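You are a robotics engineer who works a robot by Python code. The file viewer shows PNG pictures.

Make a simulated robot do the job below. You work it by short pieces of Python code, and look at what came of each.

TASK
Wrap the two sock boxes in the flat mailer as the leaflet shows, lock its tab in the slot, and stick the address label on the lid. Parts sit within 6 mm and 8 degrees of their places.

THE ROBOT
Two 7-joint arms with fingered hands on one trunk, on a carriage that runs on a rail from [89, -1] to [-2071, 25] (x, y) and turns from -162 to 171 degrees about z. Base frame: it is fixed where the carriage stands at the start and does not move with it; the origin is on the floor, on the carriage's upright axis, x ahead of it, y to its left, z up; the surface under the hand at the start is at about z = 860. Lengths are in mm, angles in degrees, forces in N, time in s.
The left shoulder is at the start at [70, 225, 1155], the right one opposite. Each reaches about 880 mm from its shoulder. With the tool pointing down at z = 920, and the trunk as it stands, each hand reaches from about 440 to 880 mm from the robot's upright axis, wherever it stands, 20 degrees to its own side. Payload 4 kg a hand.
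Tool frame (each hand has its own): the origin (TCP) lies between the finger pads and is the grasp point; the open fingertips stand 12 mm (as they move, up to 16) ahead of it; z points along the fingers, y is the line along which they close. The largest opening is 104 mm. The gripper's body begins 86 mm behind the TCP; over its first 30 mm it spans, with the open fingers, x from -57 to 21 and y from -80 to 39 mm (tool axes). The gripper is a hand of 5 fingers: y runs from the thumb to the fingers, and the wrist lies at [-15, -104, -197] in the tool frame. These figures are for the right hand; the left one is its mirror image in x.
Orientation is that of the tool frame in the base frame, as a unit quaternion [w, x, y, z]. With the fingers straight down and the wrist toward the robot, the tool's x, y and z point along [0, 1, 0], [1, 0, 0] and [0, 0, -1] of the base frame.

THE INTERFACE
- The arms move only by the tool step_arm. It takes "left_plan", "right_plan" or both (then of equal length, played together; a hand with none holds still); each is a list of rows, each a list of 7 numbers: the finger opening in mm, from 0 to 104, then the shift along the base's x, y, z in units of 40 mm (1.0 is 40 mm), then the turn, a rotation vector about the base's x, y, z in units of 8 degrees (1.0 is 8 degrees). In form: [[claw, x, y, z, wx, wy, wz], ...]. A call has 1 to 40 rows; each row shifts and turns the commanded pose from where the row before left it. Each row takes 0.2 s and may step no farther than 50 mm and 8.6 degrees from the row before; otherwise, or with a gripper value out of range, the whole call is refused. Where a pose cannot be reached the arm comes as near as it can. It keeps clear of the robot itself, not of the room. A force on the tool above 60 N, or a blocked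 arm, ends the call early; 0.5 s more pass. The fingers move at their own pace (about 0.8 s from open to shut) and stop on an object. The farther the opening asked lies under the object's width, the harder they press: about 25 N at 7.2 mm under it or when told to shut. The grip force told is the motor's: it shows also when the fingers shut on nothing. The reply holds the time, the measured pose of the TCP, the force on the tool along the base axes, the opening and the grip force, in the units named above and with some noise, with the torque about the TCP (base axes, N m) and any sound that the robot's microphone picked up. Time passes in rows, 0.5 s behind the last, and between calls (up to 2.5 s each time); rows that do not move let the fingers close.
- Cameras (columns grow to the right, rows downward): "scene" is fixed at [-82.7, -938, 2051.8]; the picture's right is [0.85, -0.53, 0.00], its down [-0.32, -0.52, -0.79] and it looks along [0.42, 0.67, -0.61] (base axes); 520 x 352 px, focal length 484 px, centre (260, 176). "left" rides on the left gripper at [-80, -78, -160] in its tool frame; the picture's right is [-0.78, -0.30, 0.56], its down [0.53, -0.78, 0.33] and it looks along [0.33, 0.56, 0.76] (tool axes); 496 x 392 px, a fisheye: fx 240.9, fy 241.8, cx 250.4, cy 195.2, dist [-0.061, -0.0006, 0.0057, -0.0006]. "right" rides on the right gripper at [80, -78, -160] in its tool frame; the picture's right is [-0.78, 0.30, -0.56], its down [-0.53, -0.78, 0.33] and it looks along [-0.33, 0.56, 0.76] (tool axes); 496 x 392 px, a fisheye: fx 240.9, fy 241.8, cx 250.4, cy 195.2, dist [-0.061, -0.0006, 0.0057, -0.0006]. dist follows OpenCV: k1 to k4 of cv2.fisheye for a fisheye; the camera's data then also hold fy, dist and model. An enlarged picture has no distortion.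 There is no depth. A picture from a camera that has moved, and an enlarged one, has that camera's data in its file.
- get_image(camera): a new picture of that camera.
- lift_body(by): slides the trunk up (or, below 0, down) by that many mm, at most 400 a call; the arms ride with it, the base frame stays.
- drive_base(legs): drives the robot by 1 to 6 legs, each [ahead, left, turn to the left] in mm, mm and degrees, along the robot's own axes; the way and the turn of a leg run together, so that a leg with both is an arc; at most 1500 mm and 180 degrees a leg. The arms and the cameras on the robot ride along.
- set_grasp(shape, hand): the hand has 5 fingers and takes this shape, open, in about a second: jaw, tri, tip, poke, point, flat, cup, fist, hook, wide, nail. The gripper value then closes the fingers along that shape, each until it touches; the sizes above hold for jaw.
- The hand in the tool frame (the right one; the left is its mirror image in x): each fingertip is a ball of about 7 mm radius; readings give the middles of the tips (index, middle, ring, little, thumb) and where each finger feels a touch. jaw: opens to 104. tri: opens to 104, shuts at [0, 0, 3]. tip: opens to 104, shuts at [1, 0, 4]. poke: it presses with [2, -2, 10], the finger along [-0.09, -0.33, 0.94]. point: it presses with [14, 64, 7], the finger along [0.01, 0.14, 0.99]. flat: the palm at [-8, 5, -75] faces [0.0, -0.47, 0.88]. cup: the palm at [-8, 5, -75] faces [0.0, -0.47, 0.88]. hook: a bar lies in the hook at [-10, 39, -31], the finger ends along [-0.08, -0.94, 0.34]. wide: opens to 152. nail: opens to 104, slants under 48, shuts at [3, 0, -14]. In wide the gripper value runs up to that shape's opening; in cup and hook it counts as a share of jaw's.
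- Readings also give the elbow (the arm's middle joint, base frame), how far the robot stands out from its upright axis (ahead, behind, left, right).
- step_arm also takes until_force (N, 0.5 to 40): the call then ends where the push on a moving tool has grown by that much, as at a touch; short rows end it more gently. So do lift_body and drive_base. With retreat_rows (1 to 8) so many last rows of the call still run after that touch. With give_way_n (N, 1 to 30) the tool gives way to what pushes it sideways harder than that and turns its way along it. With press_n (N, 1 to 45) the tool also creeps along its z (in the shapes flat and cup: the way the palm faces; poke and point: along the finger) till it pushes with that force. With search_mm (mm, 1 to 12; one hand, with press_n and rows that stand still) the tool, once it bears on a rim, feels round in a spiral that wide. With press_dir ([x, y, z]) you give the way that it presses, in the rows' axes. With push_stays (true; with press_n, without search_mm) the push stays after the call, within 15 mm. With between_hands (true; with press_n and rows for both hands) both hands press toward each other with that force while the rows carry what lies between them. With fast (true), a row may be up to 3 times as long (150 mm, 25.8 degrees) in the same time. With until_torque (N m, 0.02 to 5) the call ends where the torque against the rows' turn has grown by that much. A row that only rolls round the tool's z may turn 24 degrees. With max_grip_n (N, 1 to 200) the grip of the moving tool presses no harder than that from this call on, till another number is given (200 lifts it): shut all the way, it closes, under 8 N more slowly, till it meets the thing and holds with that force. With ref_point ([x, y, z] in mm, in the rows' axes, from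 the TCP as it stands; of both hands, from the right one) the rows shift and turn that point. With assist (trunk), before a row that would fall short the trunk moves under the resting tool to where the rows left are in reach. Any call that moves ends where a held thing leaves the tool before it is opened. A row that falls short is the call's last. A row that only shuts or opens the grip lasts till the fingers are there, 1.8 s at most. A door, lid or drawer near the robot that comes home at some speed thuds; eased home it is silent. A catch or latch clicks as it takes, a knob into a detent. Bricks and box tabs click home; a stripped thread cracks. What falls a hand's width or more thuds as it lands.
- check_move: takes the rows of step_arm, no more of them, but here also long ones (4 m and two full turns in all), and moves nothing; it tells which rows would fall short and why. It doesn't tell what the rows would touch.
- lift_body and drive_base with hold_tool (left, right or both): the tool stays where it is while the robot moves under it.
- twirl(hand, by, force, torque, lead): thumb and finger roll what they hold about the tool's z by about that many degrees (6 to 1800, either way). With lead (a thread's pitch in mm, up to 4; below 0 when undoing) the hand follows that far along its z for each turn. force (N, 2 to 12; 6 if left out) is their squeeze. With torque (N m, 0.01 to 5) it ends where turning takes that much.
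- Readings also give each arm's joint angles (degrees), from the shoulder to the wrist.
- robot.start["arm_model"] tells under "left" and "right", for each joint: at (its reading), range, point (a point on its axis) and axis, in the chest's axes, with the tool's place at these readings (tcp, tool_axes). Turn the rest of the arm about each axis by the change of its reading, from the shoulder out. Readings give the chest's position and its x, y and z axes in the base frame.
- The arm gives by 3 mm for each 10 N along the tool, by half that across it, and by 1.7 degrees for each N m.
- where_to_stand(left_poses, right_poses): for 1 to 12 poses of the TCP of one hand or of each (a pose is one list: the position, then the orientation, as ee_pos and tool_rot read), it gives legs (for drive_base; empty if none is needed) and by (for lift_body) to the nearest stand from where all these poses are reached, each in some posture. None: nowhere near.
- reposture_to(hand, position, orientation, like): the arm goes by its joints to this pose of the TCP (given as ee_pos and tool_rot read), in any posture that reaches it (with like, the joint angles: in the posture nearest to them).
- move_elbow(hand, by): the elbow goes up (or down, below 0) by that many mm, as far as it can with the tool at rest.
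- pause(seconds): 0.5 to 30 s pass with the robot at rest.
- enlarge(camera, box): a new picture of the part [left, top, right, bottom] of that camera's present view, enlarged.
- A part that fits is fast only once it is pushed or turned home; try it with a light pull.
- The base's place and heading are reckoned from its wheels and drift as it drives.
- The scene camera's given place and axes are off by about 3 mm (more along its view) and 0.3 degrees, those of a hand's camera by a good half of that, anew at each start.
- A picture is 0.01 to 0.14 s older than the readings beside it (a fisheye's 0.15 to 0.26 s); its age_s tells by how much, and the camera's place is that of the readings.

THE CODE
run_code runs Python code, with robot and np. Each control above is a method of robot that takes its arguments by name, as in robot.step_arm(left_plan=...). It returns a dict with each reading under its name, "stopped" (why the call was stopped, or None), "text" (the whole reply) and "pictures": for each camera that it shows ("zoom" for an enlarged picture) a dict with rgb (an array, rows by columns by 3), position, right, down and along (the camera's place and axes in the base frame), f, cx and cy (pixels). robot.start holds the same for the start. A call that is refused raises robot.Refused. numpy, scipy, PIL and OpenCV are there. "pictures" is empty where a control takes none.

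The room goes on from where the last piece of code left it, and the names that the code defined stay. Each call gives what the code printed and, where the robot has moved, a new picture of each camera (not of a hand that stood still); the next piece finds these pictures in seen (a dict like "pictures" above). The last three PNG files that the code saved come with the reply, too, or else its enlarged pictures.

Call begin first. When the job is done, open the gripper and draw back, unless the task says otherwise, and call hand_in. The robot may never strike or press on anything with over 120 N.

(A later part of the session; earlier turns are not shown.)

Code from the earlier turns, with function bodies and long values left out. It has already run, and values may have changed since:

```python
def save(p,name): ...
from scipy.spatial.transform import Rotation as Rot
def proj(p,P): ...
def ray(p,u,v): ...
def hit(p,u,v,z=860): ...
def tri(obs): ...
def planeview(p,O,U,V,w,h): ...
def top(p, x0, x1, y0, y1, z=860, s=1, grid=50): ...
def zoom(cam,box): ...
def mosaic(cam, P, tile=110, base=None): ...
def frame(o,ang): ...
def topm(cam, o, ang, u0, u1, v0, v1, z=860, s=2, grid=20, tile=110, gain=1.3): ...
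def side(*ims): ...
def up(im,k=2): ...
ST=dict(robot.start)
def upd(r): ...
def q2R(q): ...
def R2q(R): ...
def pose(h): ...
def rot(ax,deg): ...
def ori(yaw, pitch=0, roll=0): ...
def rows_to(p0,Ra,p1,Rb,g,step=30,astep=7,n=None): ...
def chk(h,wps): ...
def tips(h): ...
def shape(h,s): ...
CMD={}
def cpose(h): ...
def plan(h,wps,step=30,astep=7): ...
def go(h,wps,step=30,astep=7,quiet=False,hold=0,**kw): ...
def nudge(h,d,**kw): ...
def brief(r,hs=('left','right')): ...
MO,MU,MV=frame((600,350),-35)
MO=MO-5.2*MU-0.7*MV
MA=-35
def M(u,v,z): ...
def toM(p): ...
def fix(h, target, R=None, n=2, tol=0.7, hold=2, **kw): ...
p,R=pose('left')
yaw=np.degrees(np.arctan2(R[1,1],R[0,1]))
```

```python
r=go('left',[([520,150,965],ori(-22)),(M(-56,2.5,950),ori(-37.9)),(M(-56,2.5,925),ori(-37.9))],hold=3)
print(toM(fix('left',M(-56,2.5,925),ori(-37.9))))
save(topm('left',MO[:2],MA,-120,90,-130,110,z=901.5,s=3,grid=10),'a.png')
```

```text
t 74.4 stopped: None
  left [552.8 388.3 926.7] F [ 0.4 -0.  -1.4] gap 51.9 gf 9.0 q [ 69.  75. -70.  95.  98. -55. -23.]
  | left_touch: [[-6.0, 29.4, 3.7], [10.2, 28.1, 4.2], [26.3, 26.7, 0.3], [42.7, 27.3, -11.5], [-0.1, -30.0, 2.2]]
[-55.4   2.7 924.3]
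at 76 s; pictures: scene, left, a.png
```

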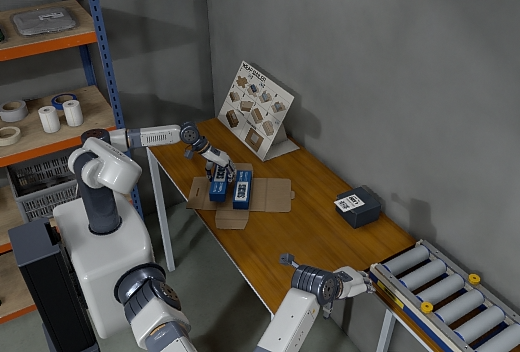

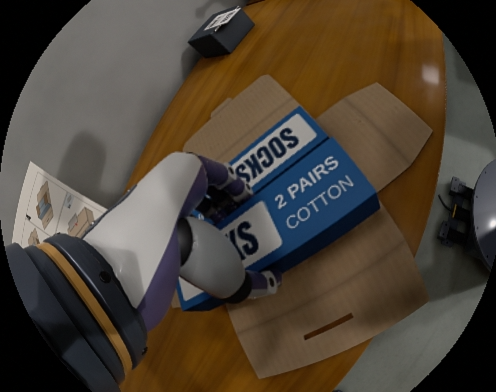

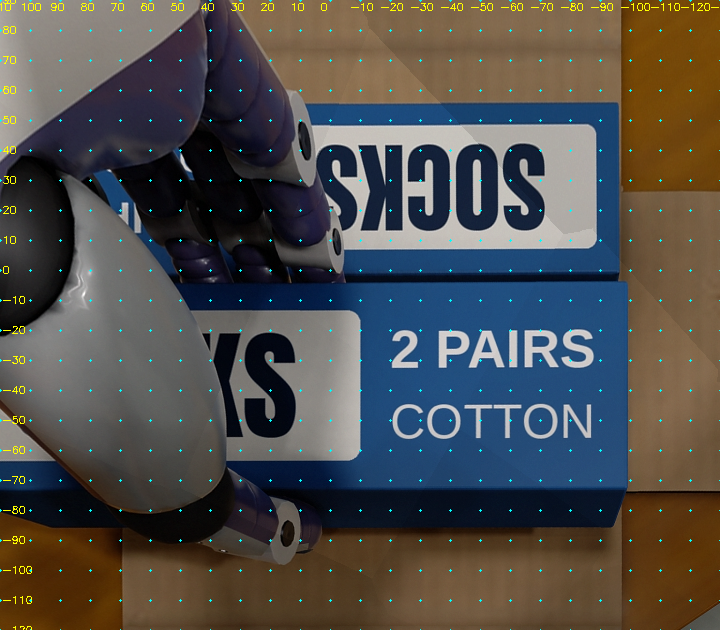

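```python
r=nudge('left',[0,0,-26],step=6,until_force=3)
r=nudge('left',[0,0,-12],step=2,until_force=2.5)
print(toM(pose('left')[0]))
r=go('left',[(None,None,64)],hold=3)
r=nudge('left',[0,0,45],step=10,hold=2)
save(topm('left',MO[:2],MA,-120,90,-130,110,z=901.5,s=3,grid=10),'a.png')
```

```text
t 77.5 stopped: None
  left [551.8 387.2 895.5] F [ 0.  -0.3 -2.2] gap 51.7 gf 10.1 q [ 65.  75. -71.  95.  98. -51. -24.]
  | left_touch: [[-6.5, 28.4, 3.9], [10.5, 27.2, 3.3], [26.6, 27.3, 0.4], [42.6, 26.7, -11.3], [0.5, -28.8, 2.0]]
t 79.1 stopped: stopped in row 6 (left hand): the force on the tool changed by as much as was asked; the commanded pose now lies on the row's line, as far along as the tool got
  left [551.5 385.3 890.3] F [-0.1  0.   0.4] gap 51.7 gf 10.3 q [ 68.  75. -74.  95.  98. -50. -24.]
  | left_touch: [[-6.1, 28.2, 4.3], [11.6, 27.7, 3.4], [27.3, 27.9, 0.1], [42.6, 26.0, -11.1], [1.1, -29.5, 2.9]]
  | stopped in row 6 (left hand): the force on the tool changed by as much as was asked; the commanded pose now lies on the row's line, as far along as the tool got
[-54.8   1.8 890.3]
t 81.0 stopped: None
  left [551.6 385.3 890.2] F [-0.2  0.   0.3] gap 63.9 gf 0.1 q [ 68.  75. -74.  95.  98. -50. -24.]
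t 82.5 stopped: None
  left [550.1 387.3 934.5] F [-0.1  0.   0.5] gap 63.7 gf 0.0 q [ 71.  76. -72.  96.  99. -56. -22.]
at 83 s; pictures: scene, left, a.png
```

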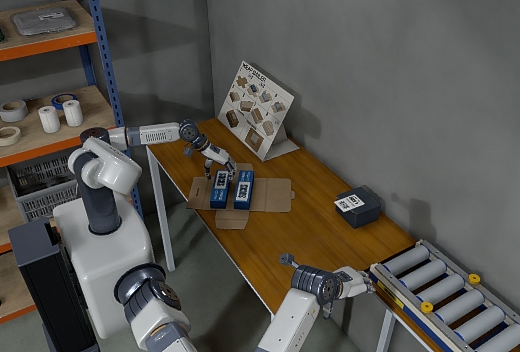

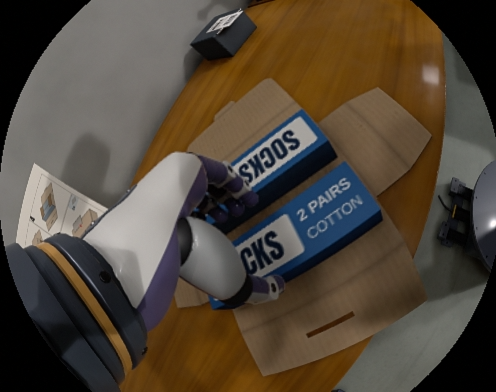

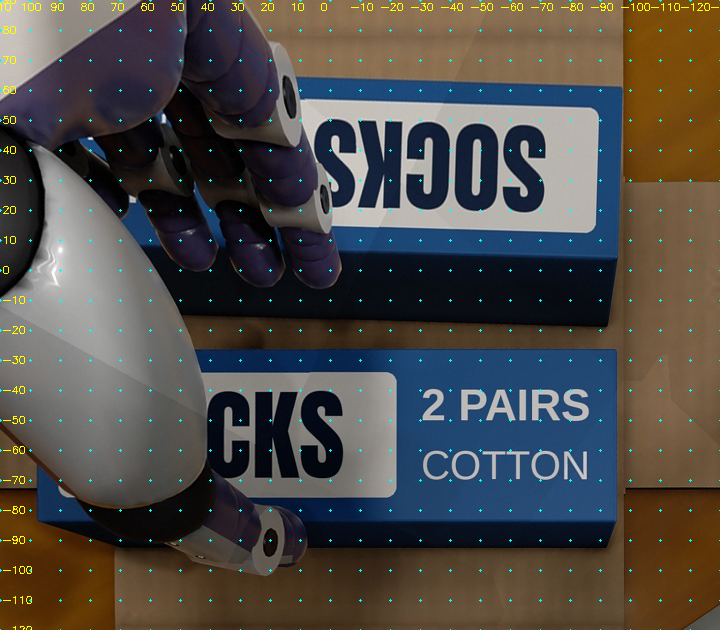

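```python
r=go('left',[(M(-15,0,965),ori(-35))],hold=1)
r=shape('left','wide'); print(r['left_finger_gap'],r['left_fingertips'])
r=go('left',[(None,None,152)],hold=3); print(r['left_fingertips'])
print(toM(tips('left')))
```

```text
t 83.6 stopped: None
  left [582.4 361.8 963.5] F [-0.6  0.3 -0.3] gap 63.7 gf 0.1 q [ 75.  70. -70.  93.  94. -60. -14.]
150.1 [[-6.4, 81.8, -14.0], [11.4, 82.4, -11.3], [28.1, 80.2, -13.8], [44.7, 74.4, -33.3], [0.6, -83.2, -13.8]]
t 85.5 stopped: None
  left [582.4 361.8 963.3] F [-0.2  0.1  0.2] gap 151.4 gf 0.0 q [ 75.  70. -70.  93.  94. -60. -14.]
[[-6.4, 81.8, -14.0], [10.9, 82.8, -12.4], [28.3, 83.7, -17.3], [45.9, 78.2, -38.8], [0.5, -83.8, -14.9]]
[[  65.8   -6.3  977.2]
 [  66.8   11.   975.7]
 [  67.8   28.3  980.6]
 [  62.4   45.9 1002.2]
 [ -99.8    0.9  978.3]]
at 86 s; pictures: scene, left
```

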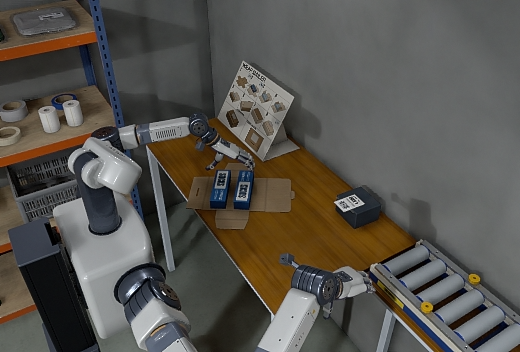

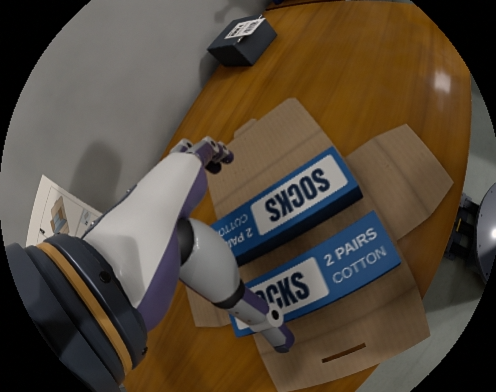

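```python
def tcp_for(P,R,loc): return np.array(P,float)-R@np.array(loc,float)
Rw=ori(-35,12); th=[0.5,-83.8,-14.9]
r=go('left',[(tcp_for(M(-104,0,920),Rw,th),Rw),(tcp_for(M(-104,0,891),Rw,th),Rw)],step=12,hold=1)
r=go('left',[(tcp_for(M(-72,0,891),Rw,th),Rw)],step=5,until_force=4)
print(toM(tips('left')))
r=go('left',[(tcp_for(M(-84,0,915),Rw,th),Rw),(M(0,0,905),ori(-35))],step=12,hold=2)
save(topm('left',MO[:2],MA,-120,90,-130,110,z=901.5,s=3,grid=10),'a.png')
```

```text
t 87.4 stopped: None
  left [579.2 363.2 893.9] F [-0.6  0.7  2.3] gap 151.5 gf 0.2 q [ 61.  75. -70.  96. 101. -36. -26.]
  | left_touch: [-, -, -, -, [1.6, -61.2, -19.3]]
t 89.4 stopped: None
  left [604.8 347.5 893.1] F [-0.3  0.4  0.4] gap 151.5 gf 0.0 q [ 64.  70. -72.  92.  99. -37. -24.]
  | left_touch: [-, -, -, -, [0.0, -59.1, -19.8]]
[[ 87.8  -5.  923.6]
 [ 89.1  12.3 922.1]
 [ 89.   29.7 927.1]
 [ 79.2  47.4 946.9]
 [-73.5   1.3 891. ]]
t 91.0 stopped: None
  left [593.7 353.8 904.3] F [-0.2 -0.1 -0.3] gap 151.5 gf 0.1 q [ 70.  67. -73.  90.  92. -53. -16.]
at 91 s; pictures: scene, left, a.png
```

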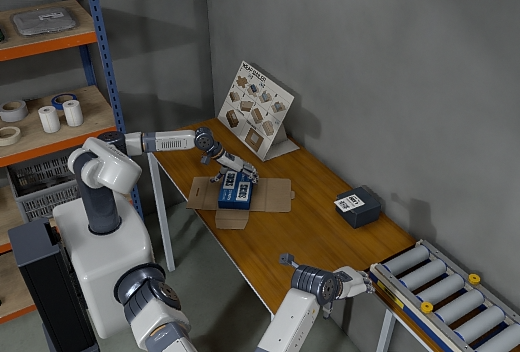

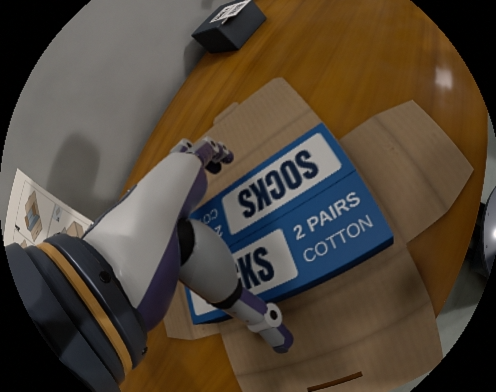

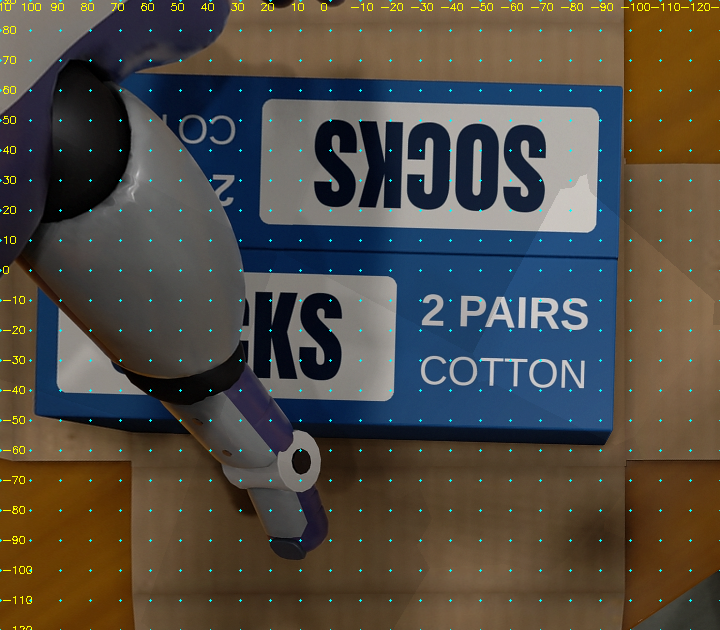

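```python
r=go('left',[(M(7,0,900),ori(-36.5),140)],hold=3)
print(np.array(r['left_fingertips']))
r=go('left',[(M(7,0,878),ori(-36.5),140)],step=4,until_force=2.5)
r=go('left',[(None,None,95)],hold=3,max_grip_n=8)
print(np.array(r['left_fingertips']))
save(topm('left',MO[:2],MA,-120,90,-130,110,z=901.5,s=3,grid=10),'a.png')
```

```text
t 92.3 stopped: None
  left [600.4 350.4 898.9] F [ 0.3  0.1 -0. ] gap 141.3 gf 0.0 q [ 70.  65. -73.  89.  92. -53. -18.]
[[ -6.5  72.4  -6.8]
 [ 11.2  75.1  -6.8]
 [ 28.1  77.4 -11.9]
 [ 44.7  73.3 -33.1]
 [ -0.6 -71.7  -6.9]]
t 94.1 stopped: None
  left [600.7 350.1 877.9] F [-0.6  0.   1.8] gap 141.2 gf 0.0 q [ 68.  65. -74.  88.  92. -50. -19.]
  | left_touch: [-, -, -, -, [2.6, -56.3, -24.1]]
t 99.8 stopped: None
  left [601.6 349.1 881.3] F [ 2.  -1.2  4.1] gap 121.2 gf 5.0 q [ 68.  65. -74.  88.  93. -50. -20.]
  | left_touch: [[-7.0, 54.6, -21.1], [11.0, 55.3, 2.3], [27.6, 54.3, -20.9], [42.9, 53.8, -20.9], [2.3, -59.7, -20.9]]
[[ -6.4  64.6  -1.2]
 [ 11.7  61.3   3.5]
 [ 26.3  60.2   0. ]
 [ 43.5  60.6 -20.6]
 [ -1.9 -70.1  -4.5]]
at 107 s; pictures: scene, left, a.png
```

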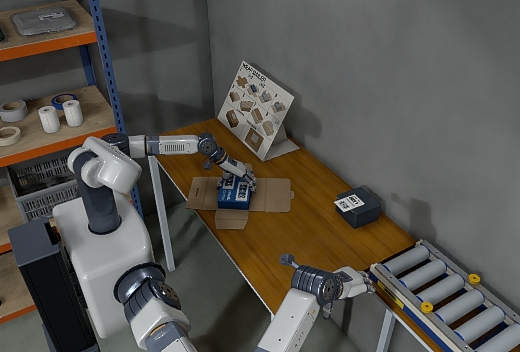

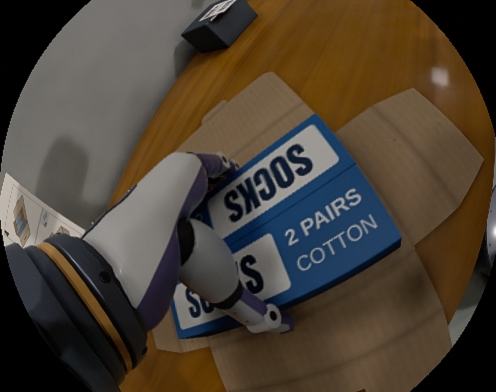

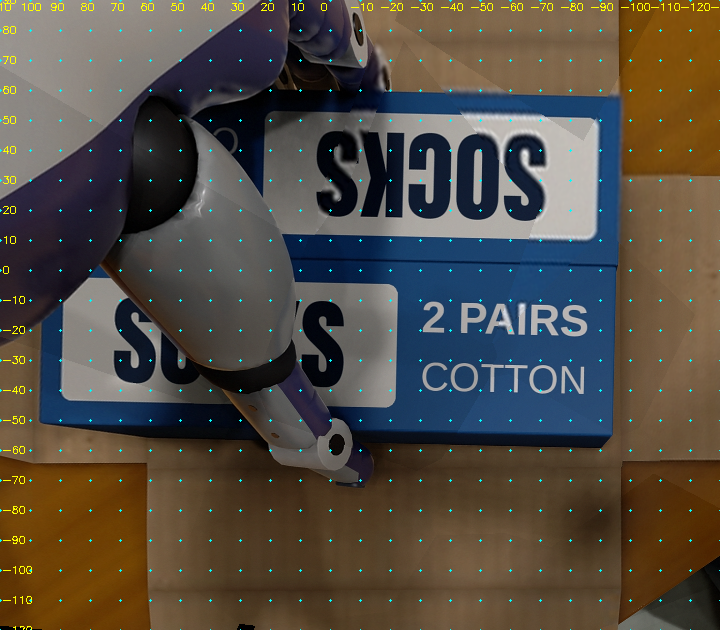

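```python
p,R=cpose('left')
r=go('left',[(p+[0,0,2],R),(p+[0,0,2]-4*MU,rot('z',1.4)@R)],step=2,hold=3)
r=go('left',[(None,None,145)],hold=3,max_grip_n=10)
r=nudge('left',[0,0,70],step=14,hold=3)
save(topm('left',MO[:2],MA,-120,120,-150,110,z=902.3,s=3,grid=10),'a.png')
save(topm('left',MO[:2],MA,-190,230,-210,110,z=863,s=2.5,grid=10),'b.png')
```

```text
t 109.9 stopped: None
  left [597.9 353.4 880.5] F [ 1.2 -1.4  3.6] gap 121.3 gf 4.8 q [ 68.  66. -74.  89.  92. -50. -18.]
  | left_touch: [[-7.1, 54.4, -20.8], -, [28.4, 54.6, -20.0], [42.6, 54.3, -19.9], [1.4, -61.2, -20.4]]
t 112.4 stopped: None
  left [597.5 353.  881.3] F [-0.3  0.6  1.2] gap 148.9 gf 0.0 q [ 68.  66. -74.  89.  92. -50. -18.]
  | left_touch: [-, -, -, -, [1.0, -61.2, -19.7]]
t 114.1 stopped: None
  left [596.1 352.5 949.5] F [-0.1 -0.3 -0.1] gap 146.3 gf 0.2 q [ 74.  67. -70.  91.  92. -59. -15.]
at 114 s; pictures: scene, left, a.png, b.png
```

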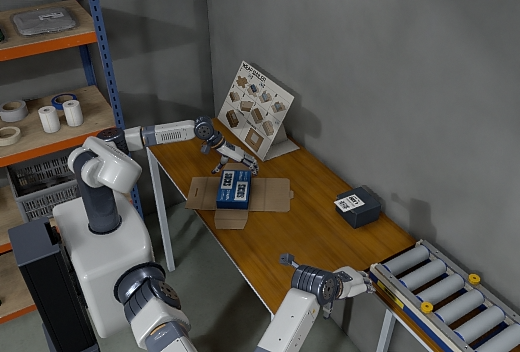

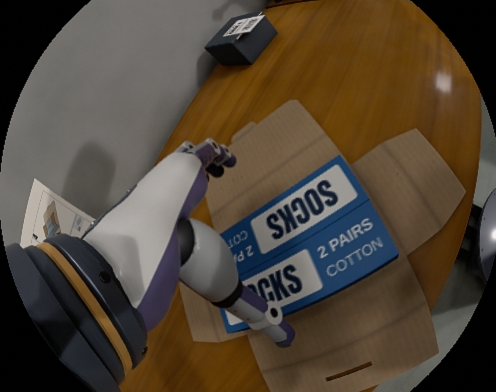

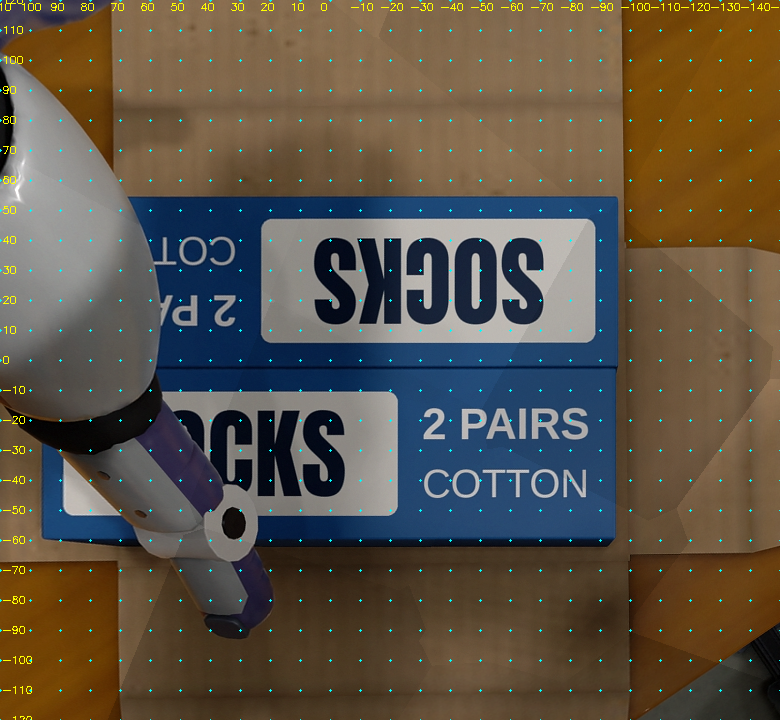

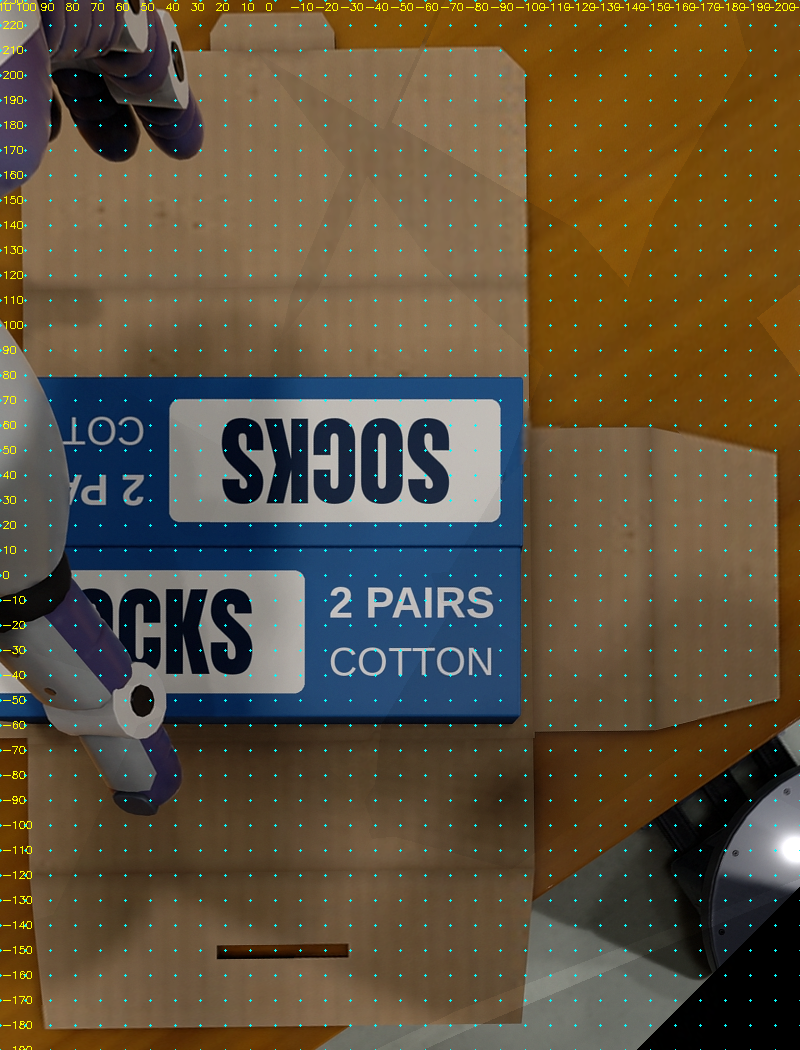

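```python
MO=MO-3*MU-2.2*MV; MA=-34.3; _,MU,MV=frame(MO,MA)
AM=robot.start['arm_model']
def fk(h,q,full=False):
    m=AM[h]; R=np.eye(3); t=np.zeros(3); pts=[];axs=[]
    for i in range(7):
        a=np.array(m['axis'][i]); a=a/np.linalg.norm(a); p=np.array(m['point'][i])
        pts.append(R@p+t); axs.append(R@a)
        Ri=Rot.from_rotvec(a*np.radians(q[i]-m['at'][i])).as_matrix()
        t=t+R@(p-Ri@p); R=R@Ri
    P=R@np.array(m['tcp'])+t; RR=R@np.array(m['tool_axes']).T
    return (P,RR,np.array(pts),np.array(axs)) if full else (P,RR)
def ik(h,P,R,base,q0=None,margin=4,it=60):
    # base=(x,y,heading,chest z)
    Rb=rot('z',base[2]); Pc=Rb.T@(np.array(P)-[base[0],base[1],base[3]]); Rc=Rb.T@R
    rg=np.array(AM[h]['range']); lo,hi=rg[:,0]+margin,rg[:,1]-margin
    q=np.array(q0 if q0 is not None else [55,45,-35,90,60,-75,0],float)
    for i in range(it):
        p,Rr,pts,axs=fk(h,q,True)
        e=np.r_[Pc-p,200*Rot.from_matrix(Rc@Rr.T).as_rotvec()]
        if np.linalg.norm(e)<0.3: break
        J=np.vstack([np.cross(axs,p-pts).T,200*axs.T])
        free=np.ones(7)
        for k in range(2):
            Jf=J*free; dq=np.degrees(Jf.T@np.linalg.solve(Jf@Jf.T+100*np.eye(6),e))
            free=free*~(((q>=hi)&(dq>0))|((q<=lo)&(dq<0)))
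        q=np.clip(q+dq*min(1,15/max(abs(dq).max(),1e-6)),lo,hi)
    return q,np.linalg.norm(e),(pts@Rb.T+[base[0],base[1],base[3]])
p,R=fk('left',ST['left_joint angles']); print(p+ST['chest position'],pose('left')[0])
cases=[('right',M(0,-175,872),ori(55.7,6)),('right',M(0,-30,905),ori(55.7,10)),('left',M(0,175,872),ori(55.7,-5)),('left',M(0,30,905),ori(55.7,-5)),
('right',M(0,175,872),ori(55.7,-5)),('right',M(0,-50,905),ori(90,20)),('left',M(0,50,905),ori(-34,20)),
('left',M(-150,0,872),ori(-34.3,6)),('right',M(205,0,872),ori(145.7,6)),('right',M(30,0,960),ori(145.7,6)),('left',M(205,0,872),ori(-34.3,-5)),('right',M(20,0,915),ori(55.7,20))]
for hd in (0,15,30,45,55):
  for cz in (1155,1255):
    print(hd,cz,[int(ik(h,P,R,(85,0,hd,cz))[1]) for h,P,R in cases])
```

```text
[596.4 352.2 949.3] [596.1 352.5 949.5]
0 1155 [0, 0, 0, 0, 241, 0, 0, 0, 144, 99, 0, 0]
0 1255 [0, 0, 0, 0, 250, 0, 0, 0, 156, 97, 0, 0]
15 1155 [0, 0, 0, 0, 106, 0, 0, 0, 77, 30, 0, 0]
15 1255 [0, 0, 0, 0, 115, 0, 0, 0, 91, 43, 0, 0]
30 1155 [0, 0, 0, 0, 67, 0, 0, 0, 35, 0, 8, 0]
30 1255 [0, 0, 0, 0, 69, 0, 0, 0, 49, 0, 34, 0]
45 1155 [0, 0, 25, 0, 0, 0, 0, 0, 0, 0, 72, 0]
45 1255 [0, 0, 69, 0, 0, 0, 0, 0, 59, 0, 86, 0]
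55 1155 [27, 0, 67, 3, 0, 0, 0, 0, 0, 0, 122, 0]
55 1255 [0, 0, 80, 18, 0, 0, 1, 0, 0, 0, 171, 0]
at 114 s; pictures: none, as the robot has not moved
```

```python
r=go('left',[([580,250,1020],ori(-40))],hold=1)
shape('left','tip')
r=upd(robot.drive_base(legs=[[70,0,0],[0,0,20]])); CMD.clear(); brief(r); print(r['robot x, y, heading'],r['chest position'])
```

```text
t 115.8 stopped: None
  left [ 578.6  253.1 1020.1] F [-0.7  1.2  0.5] gap 146.3 gf 0.0 q [ 81.  60. -69. 100.  89. -67.  -2.]
t 119.4 stopped: None
  left [ 525.9  436.4 1018.8] F [-0.5 -0.1  0.2] gap 98.2 gf 0.1 q [ 81.  60. -69. 100.  89. -67.  -2.]
  right [ 659.9 -209.8 1101.3] F [ 0.1 -1.3 -0.2] gap 103.7 gf 0.0 q [ 38.  97. -20. 119.  90. -58.  20.]
[71.1, -3.3, 20.3] [70.6, -0.5, 1161.3]
at 119 s; pictures: scene, right, left
```

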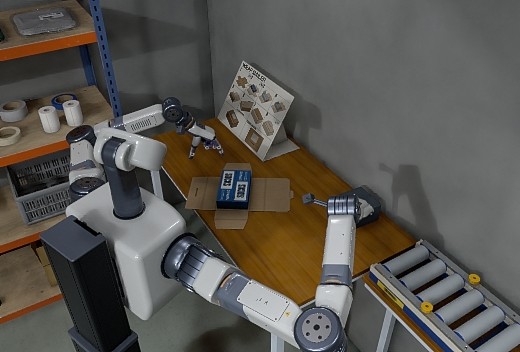

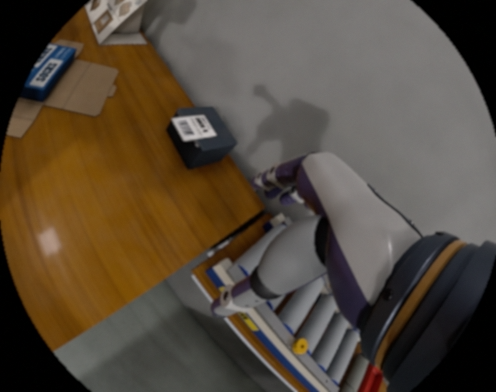

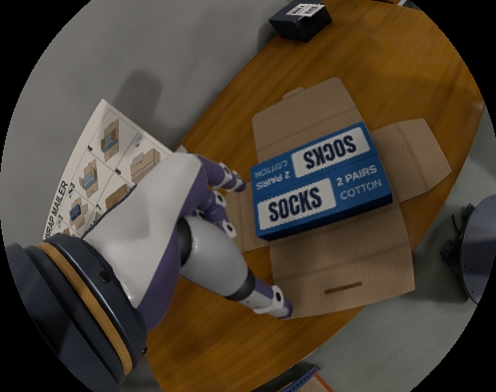

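```python
save(topm('left',MO[:2],MA,-190,240,-220,220,z=863,s=2.4,grid=20),'a.png')
save(topm('left',MO[:2],MA,-80,80,-120,120,z=902.3,s=4,grid=10),'b.png')
```

```text
at 119 s; pictures: a.png, b.png
```

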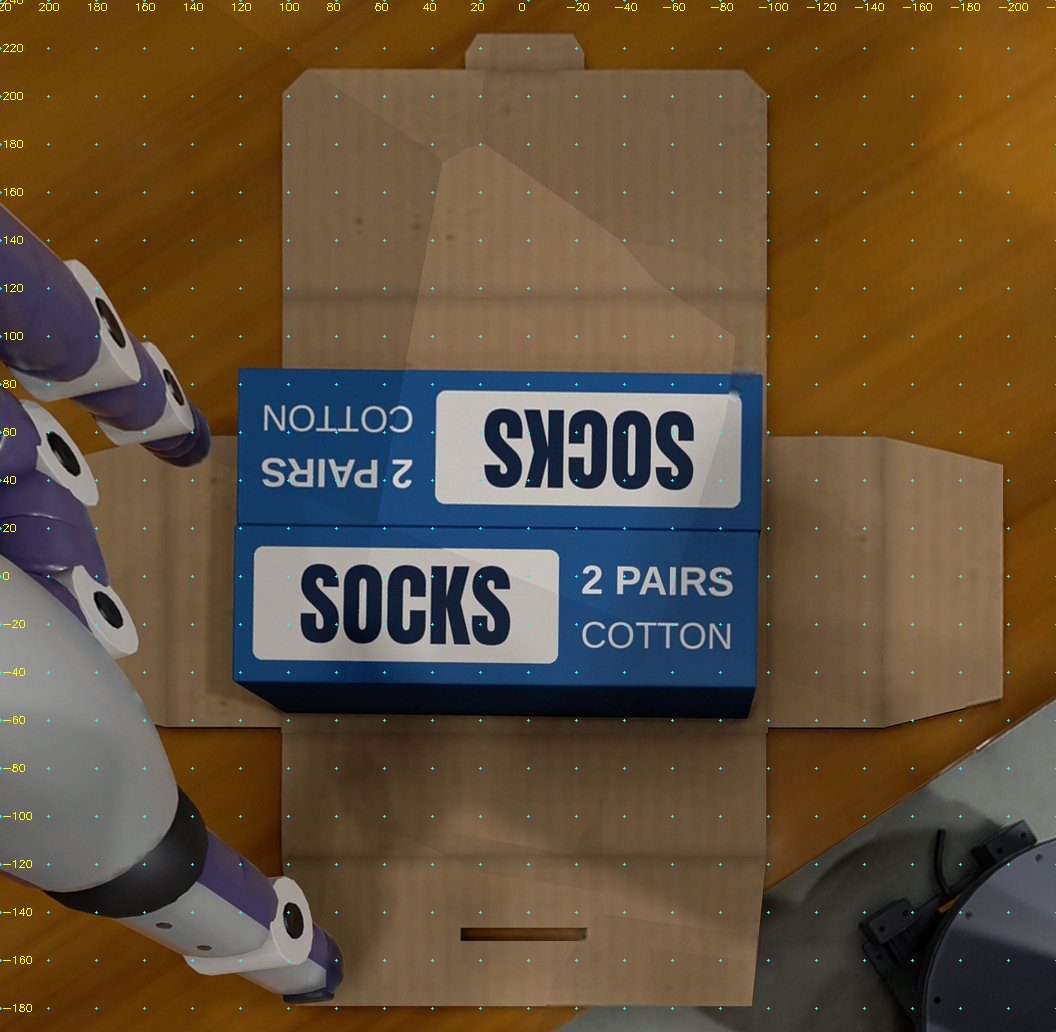

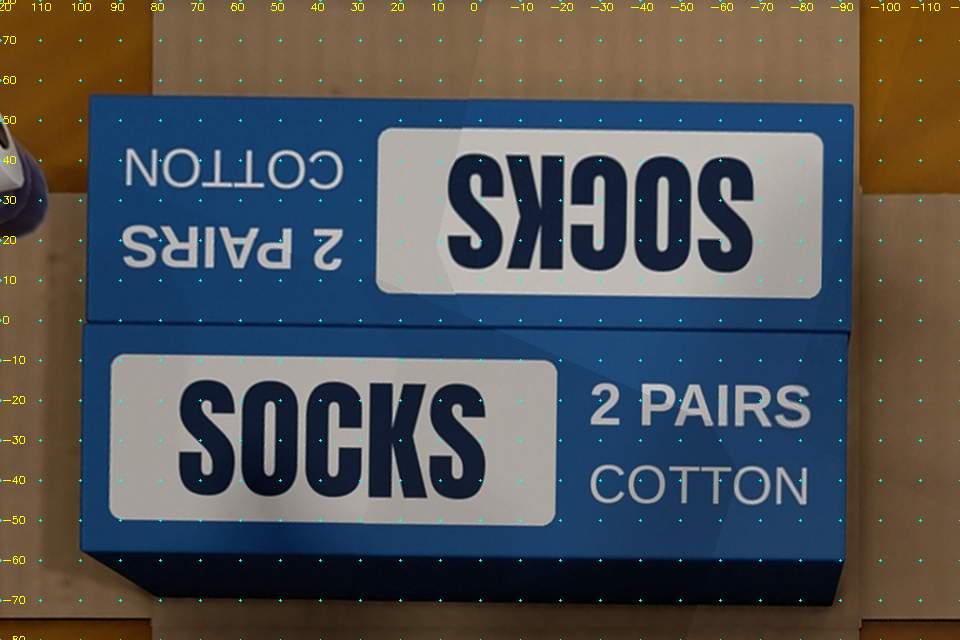

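```python
MO=MO-2.4*MU+1.5*MV
r=go('left',[(M(0,55,950),ori(-65,0),50),(M(0,55,922),ori(-65,0),50)],hold=2)
print(toM(tips('left')))
r=nudge('left',[0,0,-15],step=3,until_force=3)
r=go('left',[(None,None)],hold=4,press_n=8,push_stays=True)
print(toM(tips('left')))
shape('right','nail')
chk('right',[([560,60,1020],ori(45,6),48),(M(0,-185,920),ori(MA+90,6),48),(M(0,-185,862),ori(MA+90,6),48)])
```

```text
t 121.7 stopped: None
  left [622.7 401.  923. ] F [ 0.1  0.1 -0.3] gap 50.8 gf 0.0 q [ 76.  33. -68.  58. 106. -79. -65.]
[[ 28.4  39.7 919.2]
 [  1.7  66.1 969.8]
 [  6.7  81.1 977.5]
 [ 12.2  91.7 984.6]
 [-29.2  73.6 920. ]]
t 123.4 stopped: stopped in row 5 (left hand): the force on the tool changed by as much as was asked; the commanded pose now lies on the row's line, as far along as the tool got
  left [621.5 399.1 913.1] F [0.  0.4 1.3] gap 50.7 gf 0.1 q [ 76.  32. -68.  58. 105. -79. -65.]
  | left_touch: [[-3.1, 35.0, 12.1], -, -, -, -]
  | stopped in row 5 (left hand): the force on the tool changed by as much as was asked; the commanded pose now lies on the row's line, as far along as the tool got
t 125.0 stopped: None
  left [622.7 400.4 912.4] F [-0.3  0.6  6.8] gap 49.7 gf 0.1 q [ 75.  32. -68.  58. 105. -78. -65.]
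  | left_still pressing with: 8
  | left_touch: [[-2.3, 33.4, 12.1], -, -, -, [-3.1, -36.2, 11.2]]
[[ 29.3  40.1 908.9]
 [  2.   65.3 959.3]
 [  7.   80.2 967.1]
 [ 12.6  90.8 974.2]
 [-27.3  72.2 909.7]]
every row is in reach
right fingertips at the last pose, as now bent (base frame): [[520.0, 251.0, 866.0], [490.0, 192.0, 908.0], [501.0, 179.0, 916.0], [508.0, 171.0, 917.0], [454.0, 155.0, 855.0]]
at 126 s; pictures: scene, right, left
```

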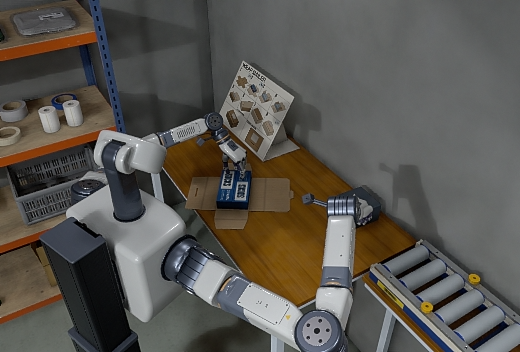

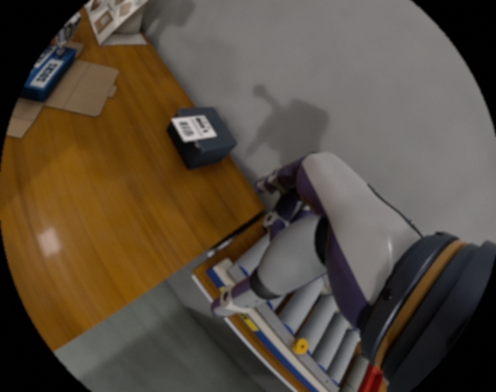

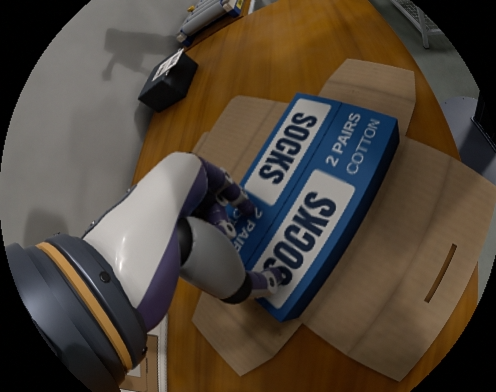

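```python
Rn=ori(MA+90,6)
r=go('right',[([560,60,1020],ori(45,6),48),(M(0,-183,900),Rn,48),(M(0,-183,875),Rn,48)],hold=2)
print(ST['right_fingertips']); print(toM(tips('right')))
r=nudge('right',[0,0,-20],step=2,until_force=2)
print(toM(tips('right')))
def zat(cam,P,w=60):
    b=robot.get_image(camera=cam)['pictures'][cam]; c=proj(b,P); Hh,Ww=b['rgb'].shape[:2]
    h=w*352/520 if cam=='scene' else w
    l=np.clip(c[0]-w/2,0,Ww-w); t=np.clip(c[1]-h/2,0,Hh-h)
    return zoom(cam,[l,t,l+w,t+h])
save(side(zat('right',M(0,-190,865),130),zat('left',M(0,-190,865),80)),'a.png')
```

```text
t 130.9 stopped: None
  right [488.8 203.2 876.4] F [ 0.2  0.2 -0.3] gap 47.8 gf 0.1 q [ 49.  21. -65. 120.  28. -82.  43.]
  | left_still pressing with: 8
  | left_touch: [[-2.8, 35.5, 11.4], -, -, -, [-4.0, -37.1, 11.9]]
[[1.0, 31.1, -14.3], [-9.1, -4.2, -47.3], [-24.5, -7.1, -55.2], [-37.0, -8.2, -60.5], [0.7, -32.5, -14.3]]
[[   0.4 -153.2  893.9]
 [  10.6 -191.8  923. ]
 [  26.  -195.5  930.5]
 [  38.5 -197.1  935.7]
 [   0.9 -216.5  887.1]]
t 133.5 stopped: None
  right [486.9 204.8 857.1] F [ 0.1 -0.3  1.6] gap 47.8 gf 0.1 q [ 47.  22. -67. 118.  25. -79.  43.]
  | left_still pressing with: 8
  | left_touch: [[-2.8, 34.8, 11.4], -, -, -, [-4.6, -37.1, 12.0]]
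  | right_touch: [-, -, -, -, [-2.1, -32.1, -6.1]]
[[  -2.  -153.   874.6]
 [   8.2 -191.6  903.7]
 [  23.6 -195.2  911.2]
 [  36.1 -196.8  916.3]
 [  -1.5 -216.2  867.9]]
at 134 s; pictures: scene, right, a.png
```

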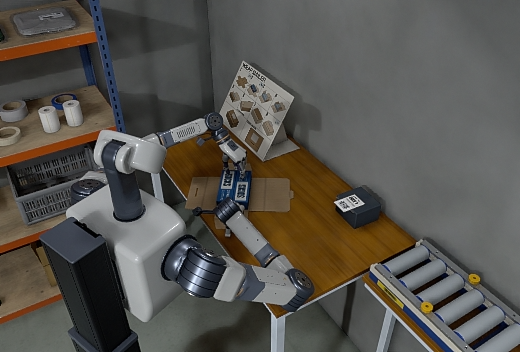

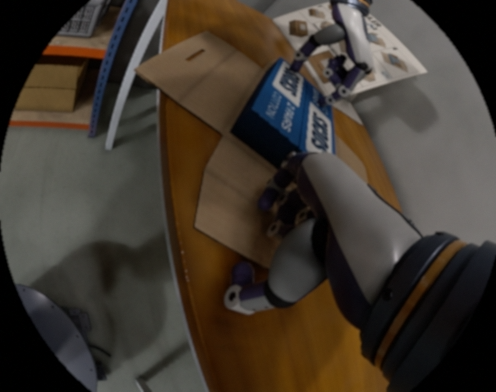

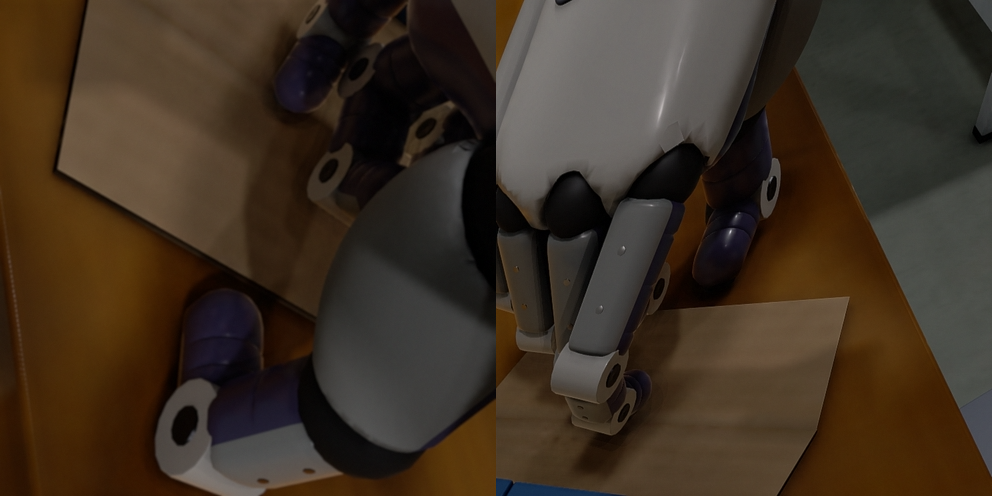

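```python
def bright(im,g=1.8):
    im=im['rgb'] if isinstance(im,dict) else im
    return (255*np.clip(im/255.*g,0,1)**0.85).astype(np.uint8)
for i in range(4):
    r=nudge('right',MV*4,step=2,until_force=5,quiet=True,hold=0)
    print(toM(tips('right')[4]),np.array(r['right_wrist_force'])@np.array([MU,MV,[0,0,1]]).T,r.get('right_touch'),r['stopped'])
    if r['stopped']: break
save(bright(side(zat('right',M(0,-190,865),130),zat('left',M(0,-190,865),80))),'a.png')
```

```text
[  -1.4 -211.8  868.8] [1.4 0.  2.1] [None, None, None, None, [-3.1, -30.1, -6.3]] None
[  -3.9 -207.7  867.7] [-0.2 -0.3  2.2] [None, None, None, None, [-2.2, -29.6, -6.3]] None
[  -1.3 -203.5  868.1] [ 0.1 -4.5  2.1] [None, None, None, None, [-1.1, -28.6, -6.9]] None
[  -1.1 -203.8  868.3] [-0.2 -8.   2.3] [None, None, None, None, [-1.0, -28.3, -5.6]] None
at 138 s; pictures: scene, right, a.png
```

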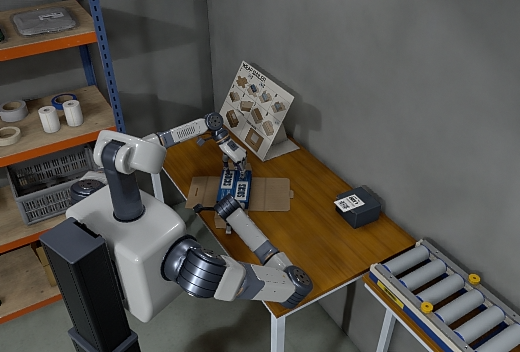

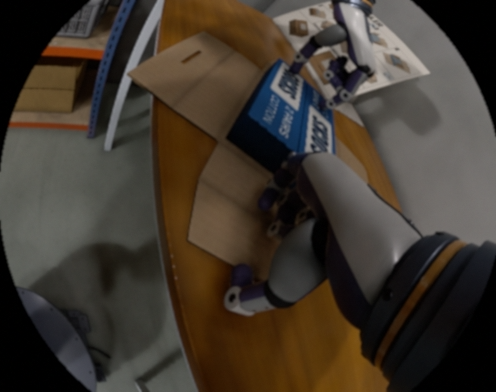

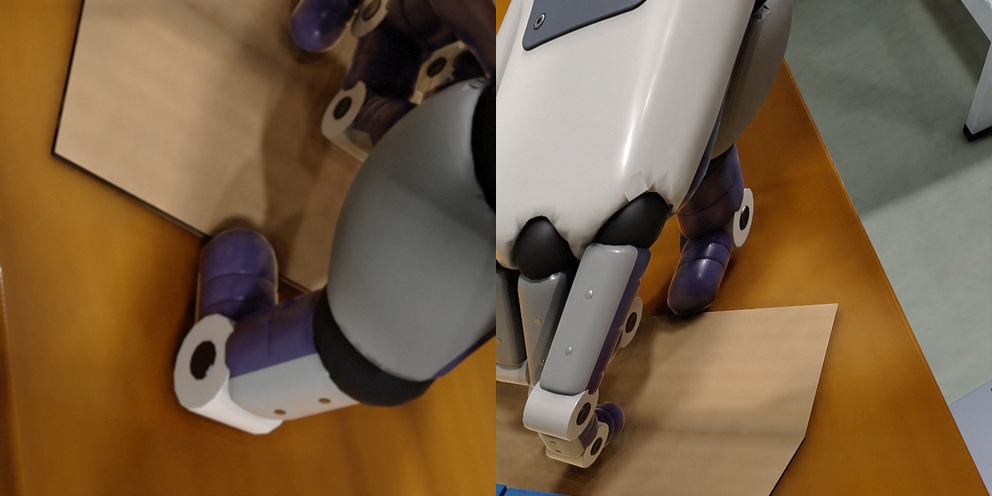

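```python
def FM(r,h): return np.array(r.get(h+'_mean force',r[h+'_wrist_force']))@np.array([MU,MV,[0,0,1]]).T
for i in range(4):
    r=nudge('right',[0,0,2.5],step=1.3,quiet=True,hold=0)
    print(toM(tips('right')[4]),FM(r,'right'),r.get('right_touch'),r['stopped'])
save(bright(side(zat('right',M(0,-190,865),130),zat('left',M(0,-190,865),80))),'a.png')
```

```text
[  -2.1 -200.9  867.7] [ 0.1 -7.9 -0.7] [None, None, None, None, [-2.2, -26.3, -5.8]] None
[   0.3 -199.6  871.3] [ 0.5 -6.   0.2] [None, None, None, None, [-1.8, -26.5, -6.1]] None
[  -2.6 -198.8  872.6] [ 0.8 -3.  -1.1] [None, None, None, None, [-2.5, -25.8, -7.2]] None
[  -1.8 -199.9  875.8] [-0.4 -2.6 -0.7] [None, None, None, None, [-1.6, -27.3, -5.4]] None
at 141 s; pictures: scene, right, a.png
```

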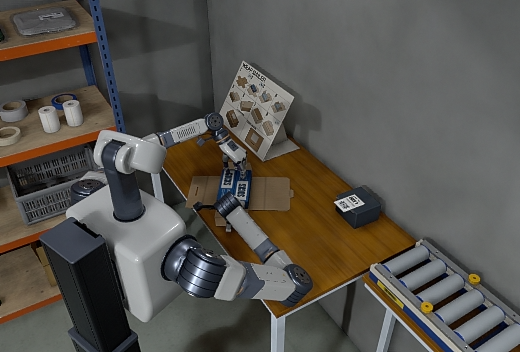

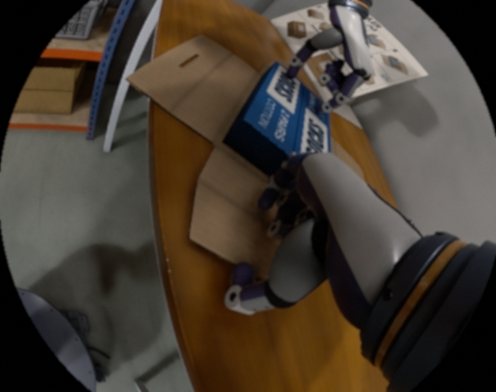

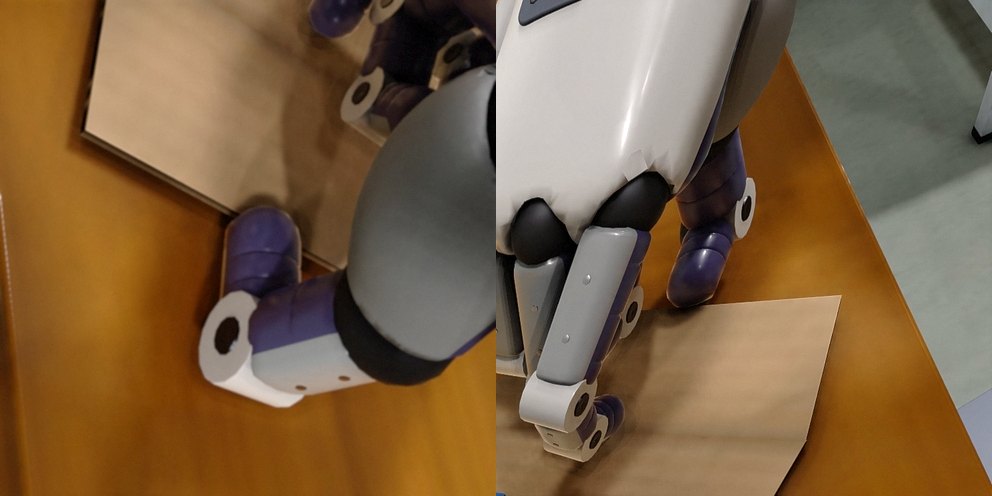

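```python
Z=np.array([0,0,1.])
def arc_push(h,loc,hinge,out,th1,Fdes=3,dth=4,k=2.5,rmin=0,verbose=True):
    # contact point loc (tool frame) follows an arc round the hinge (point), 'out' = flat direction of the panel
    for i in range(40):
        p,R=pose(h); c=p+R@np.array(loc); d=c-hinge; a=d@out; b=d[2]
        th=np.degrees(np.arctan2(b,a)); rr=np.hypot(a,b)
        er=out*np.cos(np.radians(th))+Z*np.sin(np.radians(th)); et=-out*np.sin(np.radians(th))+Z*np.cos(np.radians(th))
        F=np.array(ST[h+'_wrist_force']); 
        if verbose: print('th %.1f r %.1f Fr %.1f Ft %.1f'%(th,rr,F@er,F@et),ST.get(h+'_touch'))
        if th>=th1-1 or rr<rmin: break
        t2=np.radians(min(th+dth,th1)); r2=rr+np.clip((F@er-Fdes)/k*0.7,-1.2,1.5)
        c2=(out*np.cos(t2)+Z*np.sin(t2))*r2
        ST.pop(h+'_touch',None)
        r=nudge(h,c2-(out*a+Z*b),step=4,quiet=True)
        if r['stopped']: print(r['stopped']); break
arc_push('right',[-2,-27,-6],M(0,-98,861.5),-MV,33,rmin=90)
save(bright(side(zat('right',M(0,-170,895),150),zat('left',M(0,-170,895),110))),'a.png')
```

```text
th 3.7 r 96.7 Fr 2.5 Ft -0.9 [None, None, None, None, [-1.6, -27.3, -5.4]]
th 8.5 r 95.5 Fr 2.3 Ft -1.0 [None, None, None, None, [-2.4, -26.5, -5.8]]
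th 12.5 r 96.2 Fr 2.6 Ft -0.4 [None, None, None, None, [-2.3, -27.0, -6.2]]
th 15.6 r 94.5 Fr 3.4 Ft -0.4 [None, None, None, None, [-2.4, -27.2, -4.9]]
th 20.7 r 94.8 Fr 3.1 Ft -1.1 [None, None, None, None, [-2.1, -26.7, -5.5]]
th 24.7 r 94.6 Fr 0.6 Ft -0.4 None
th 28.4 r 95.2 Fr 0.1 Ft -0.4 None
th 33.3 r 92.8 Fr -0.6 Ft 0.3 None
at 147 s; pictures: scene, right, a.png
```

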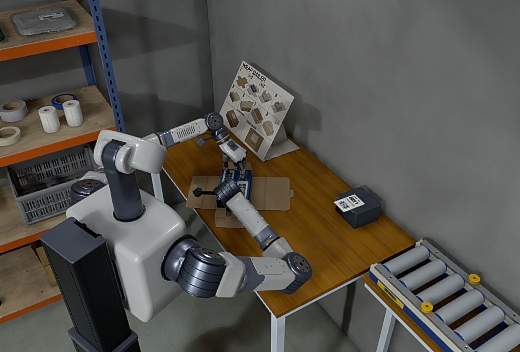

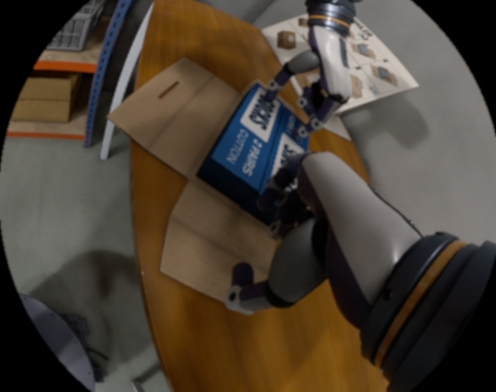

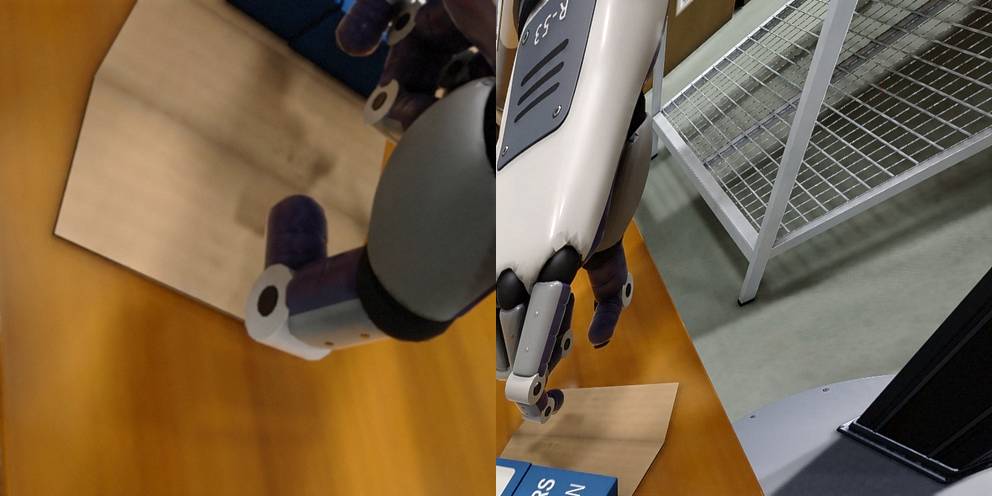

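```python
ZZ={}
def look(P,cams=('right','left'),w=130,g=1.6,name='a.png',k=1):
    ws=w if isinstance(w,(list,tuple)) else [w]*len(cams)
    for c,ww in zip(cams,ws): ZZ[c]=zat(c,P,ww)
    save(up(bright(side(*[ZZ[c] for c in cams]),g),k),name)
look(M(0,-170,895),w=(150,110))
for a,b in [((54,234),(678,383)),((96,78),(664,441))]:
    X,e=tri([(ZZ['right'],*a),(ZZ['left'],b[0]-496,b[1])]); print(toM(X),e)
save(topm('left',MO[:2],MA,-190,130,-130,130,z=863,s=2.4,grid=20),'b.png')
```

```text
[ -45.8 -193.9  863.3] [np.float64(0.1), np.float64(0.1)]
[ -57.6 -145.   863.3] [np.float64(0.1), np.float64(0.1)]
at 147 s; pictures: a.png, b.png
```

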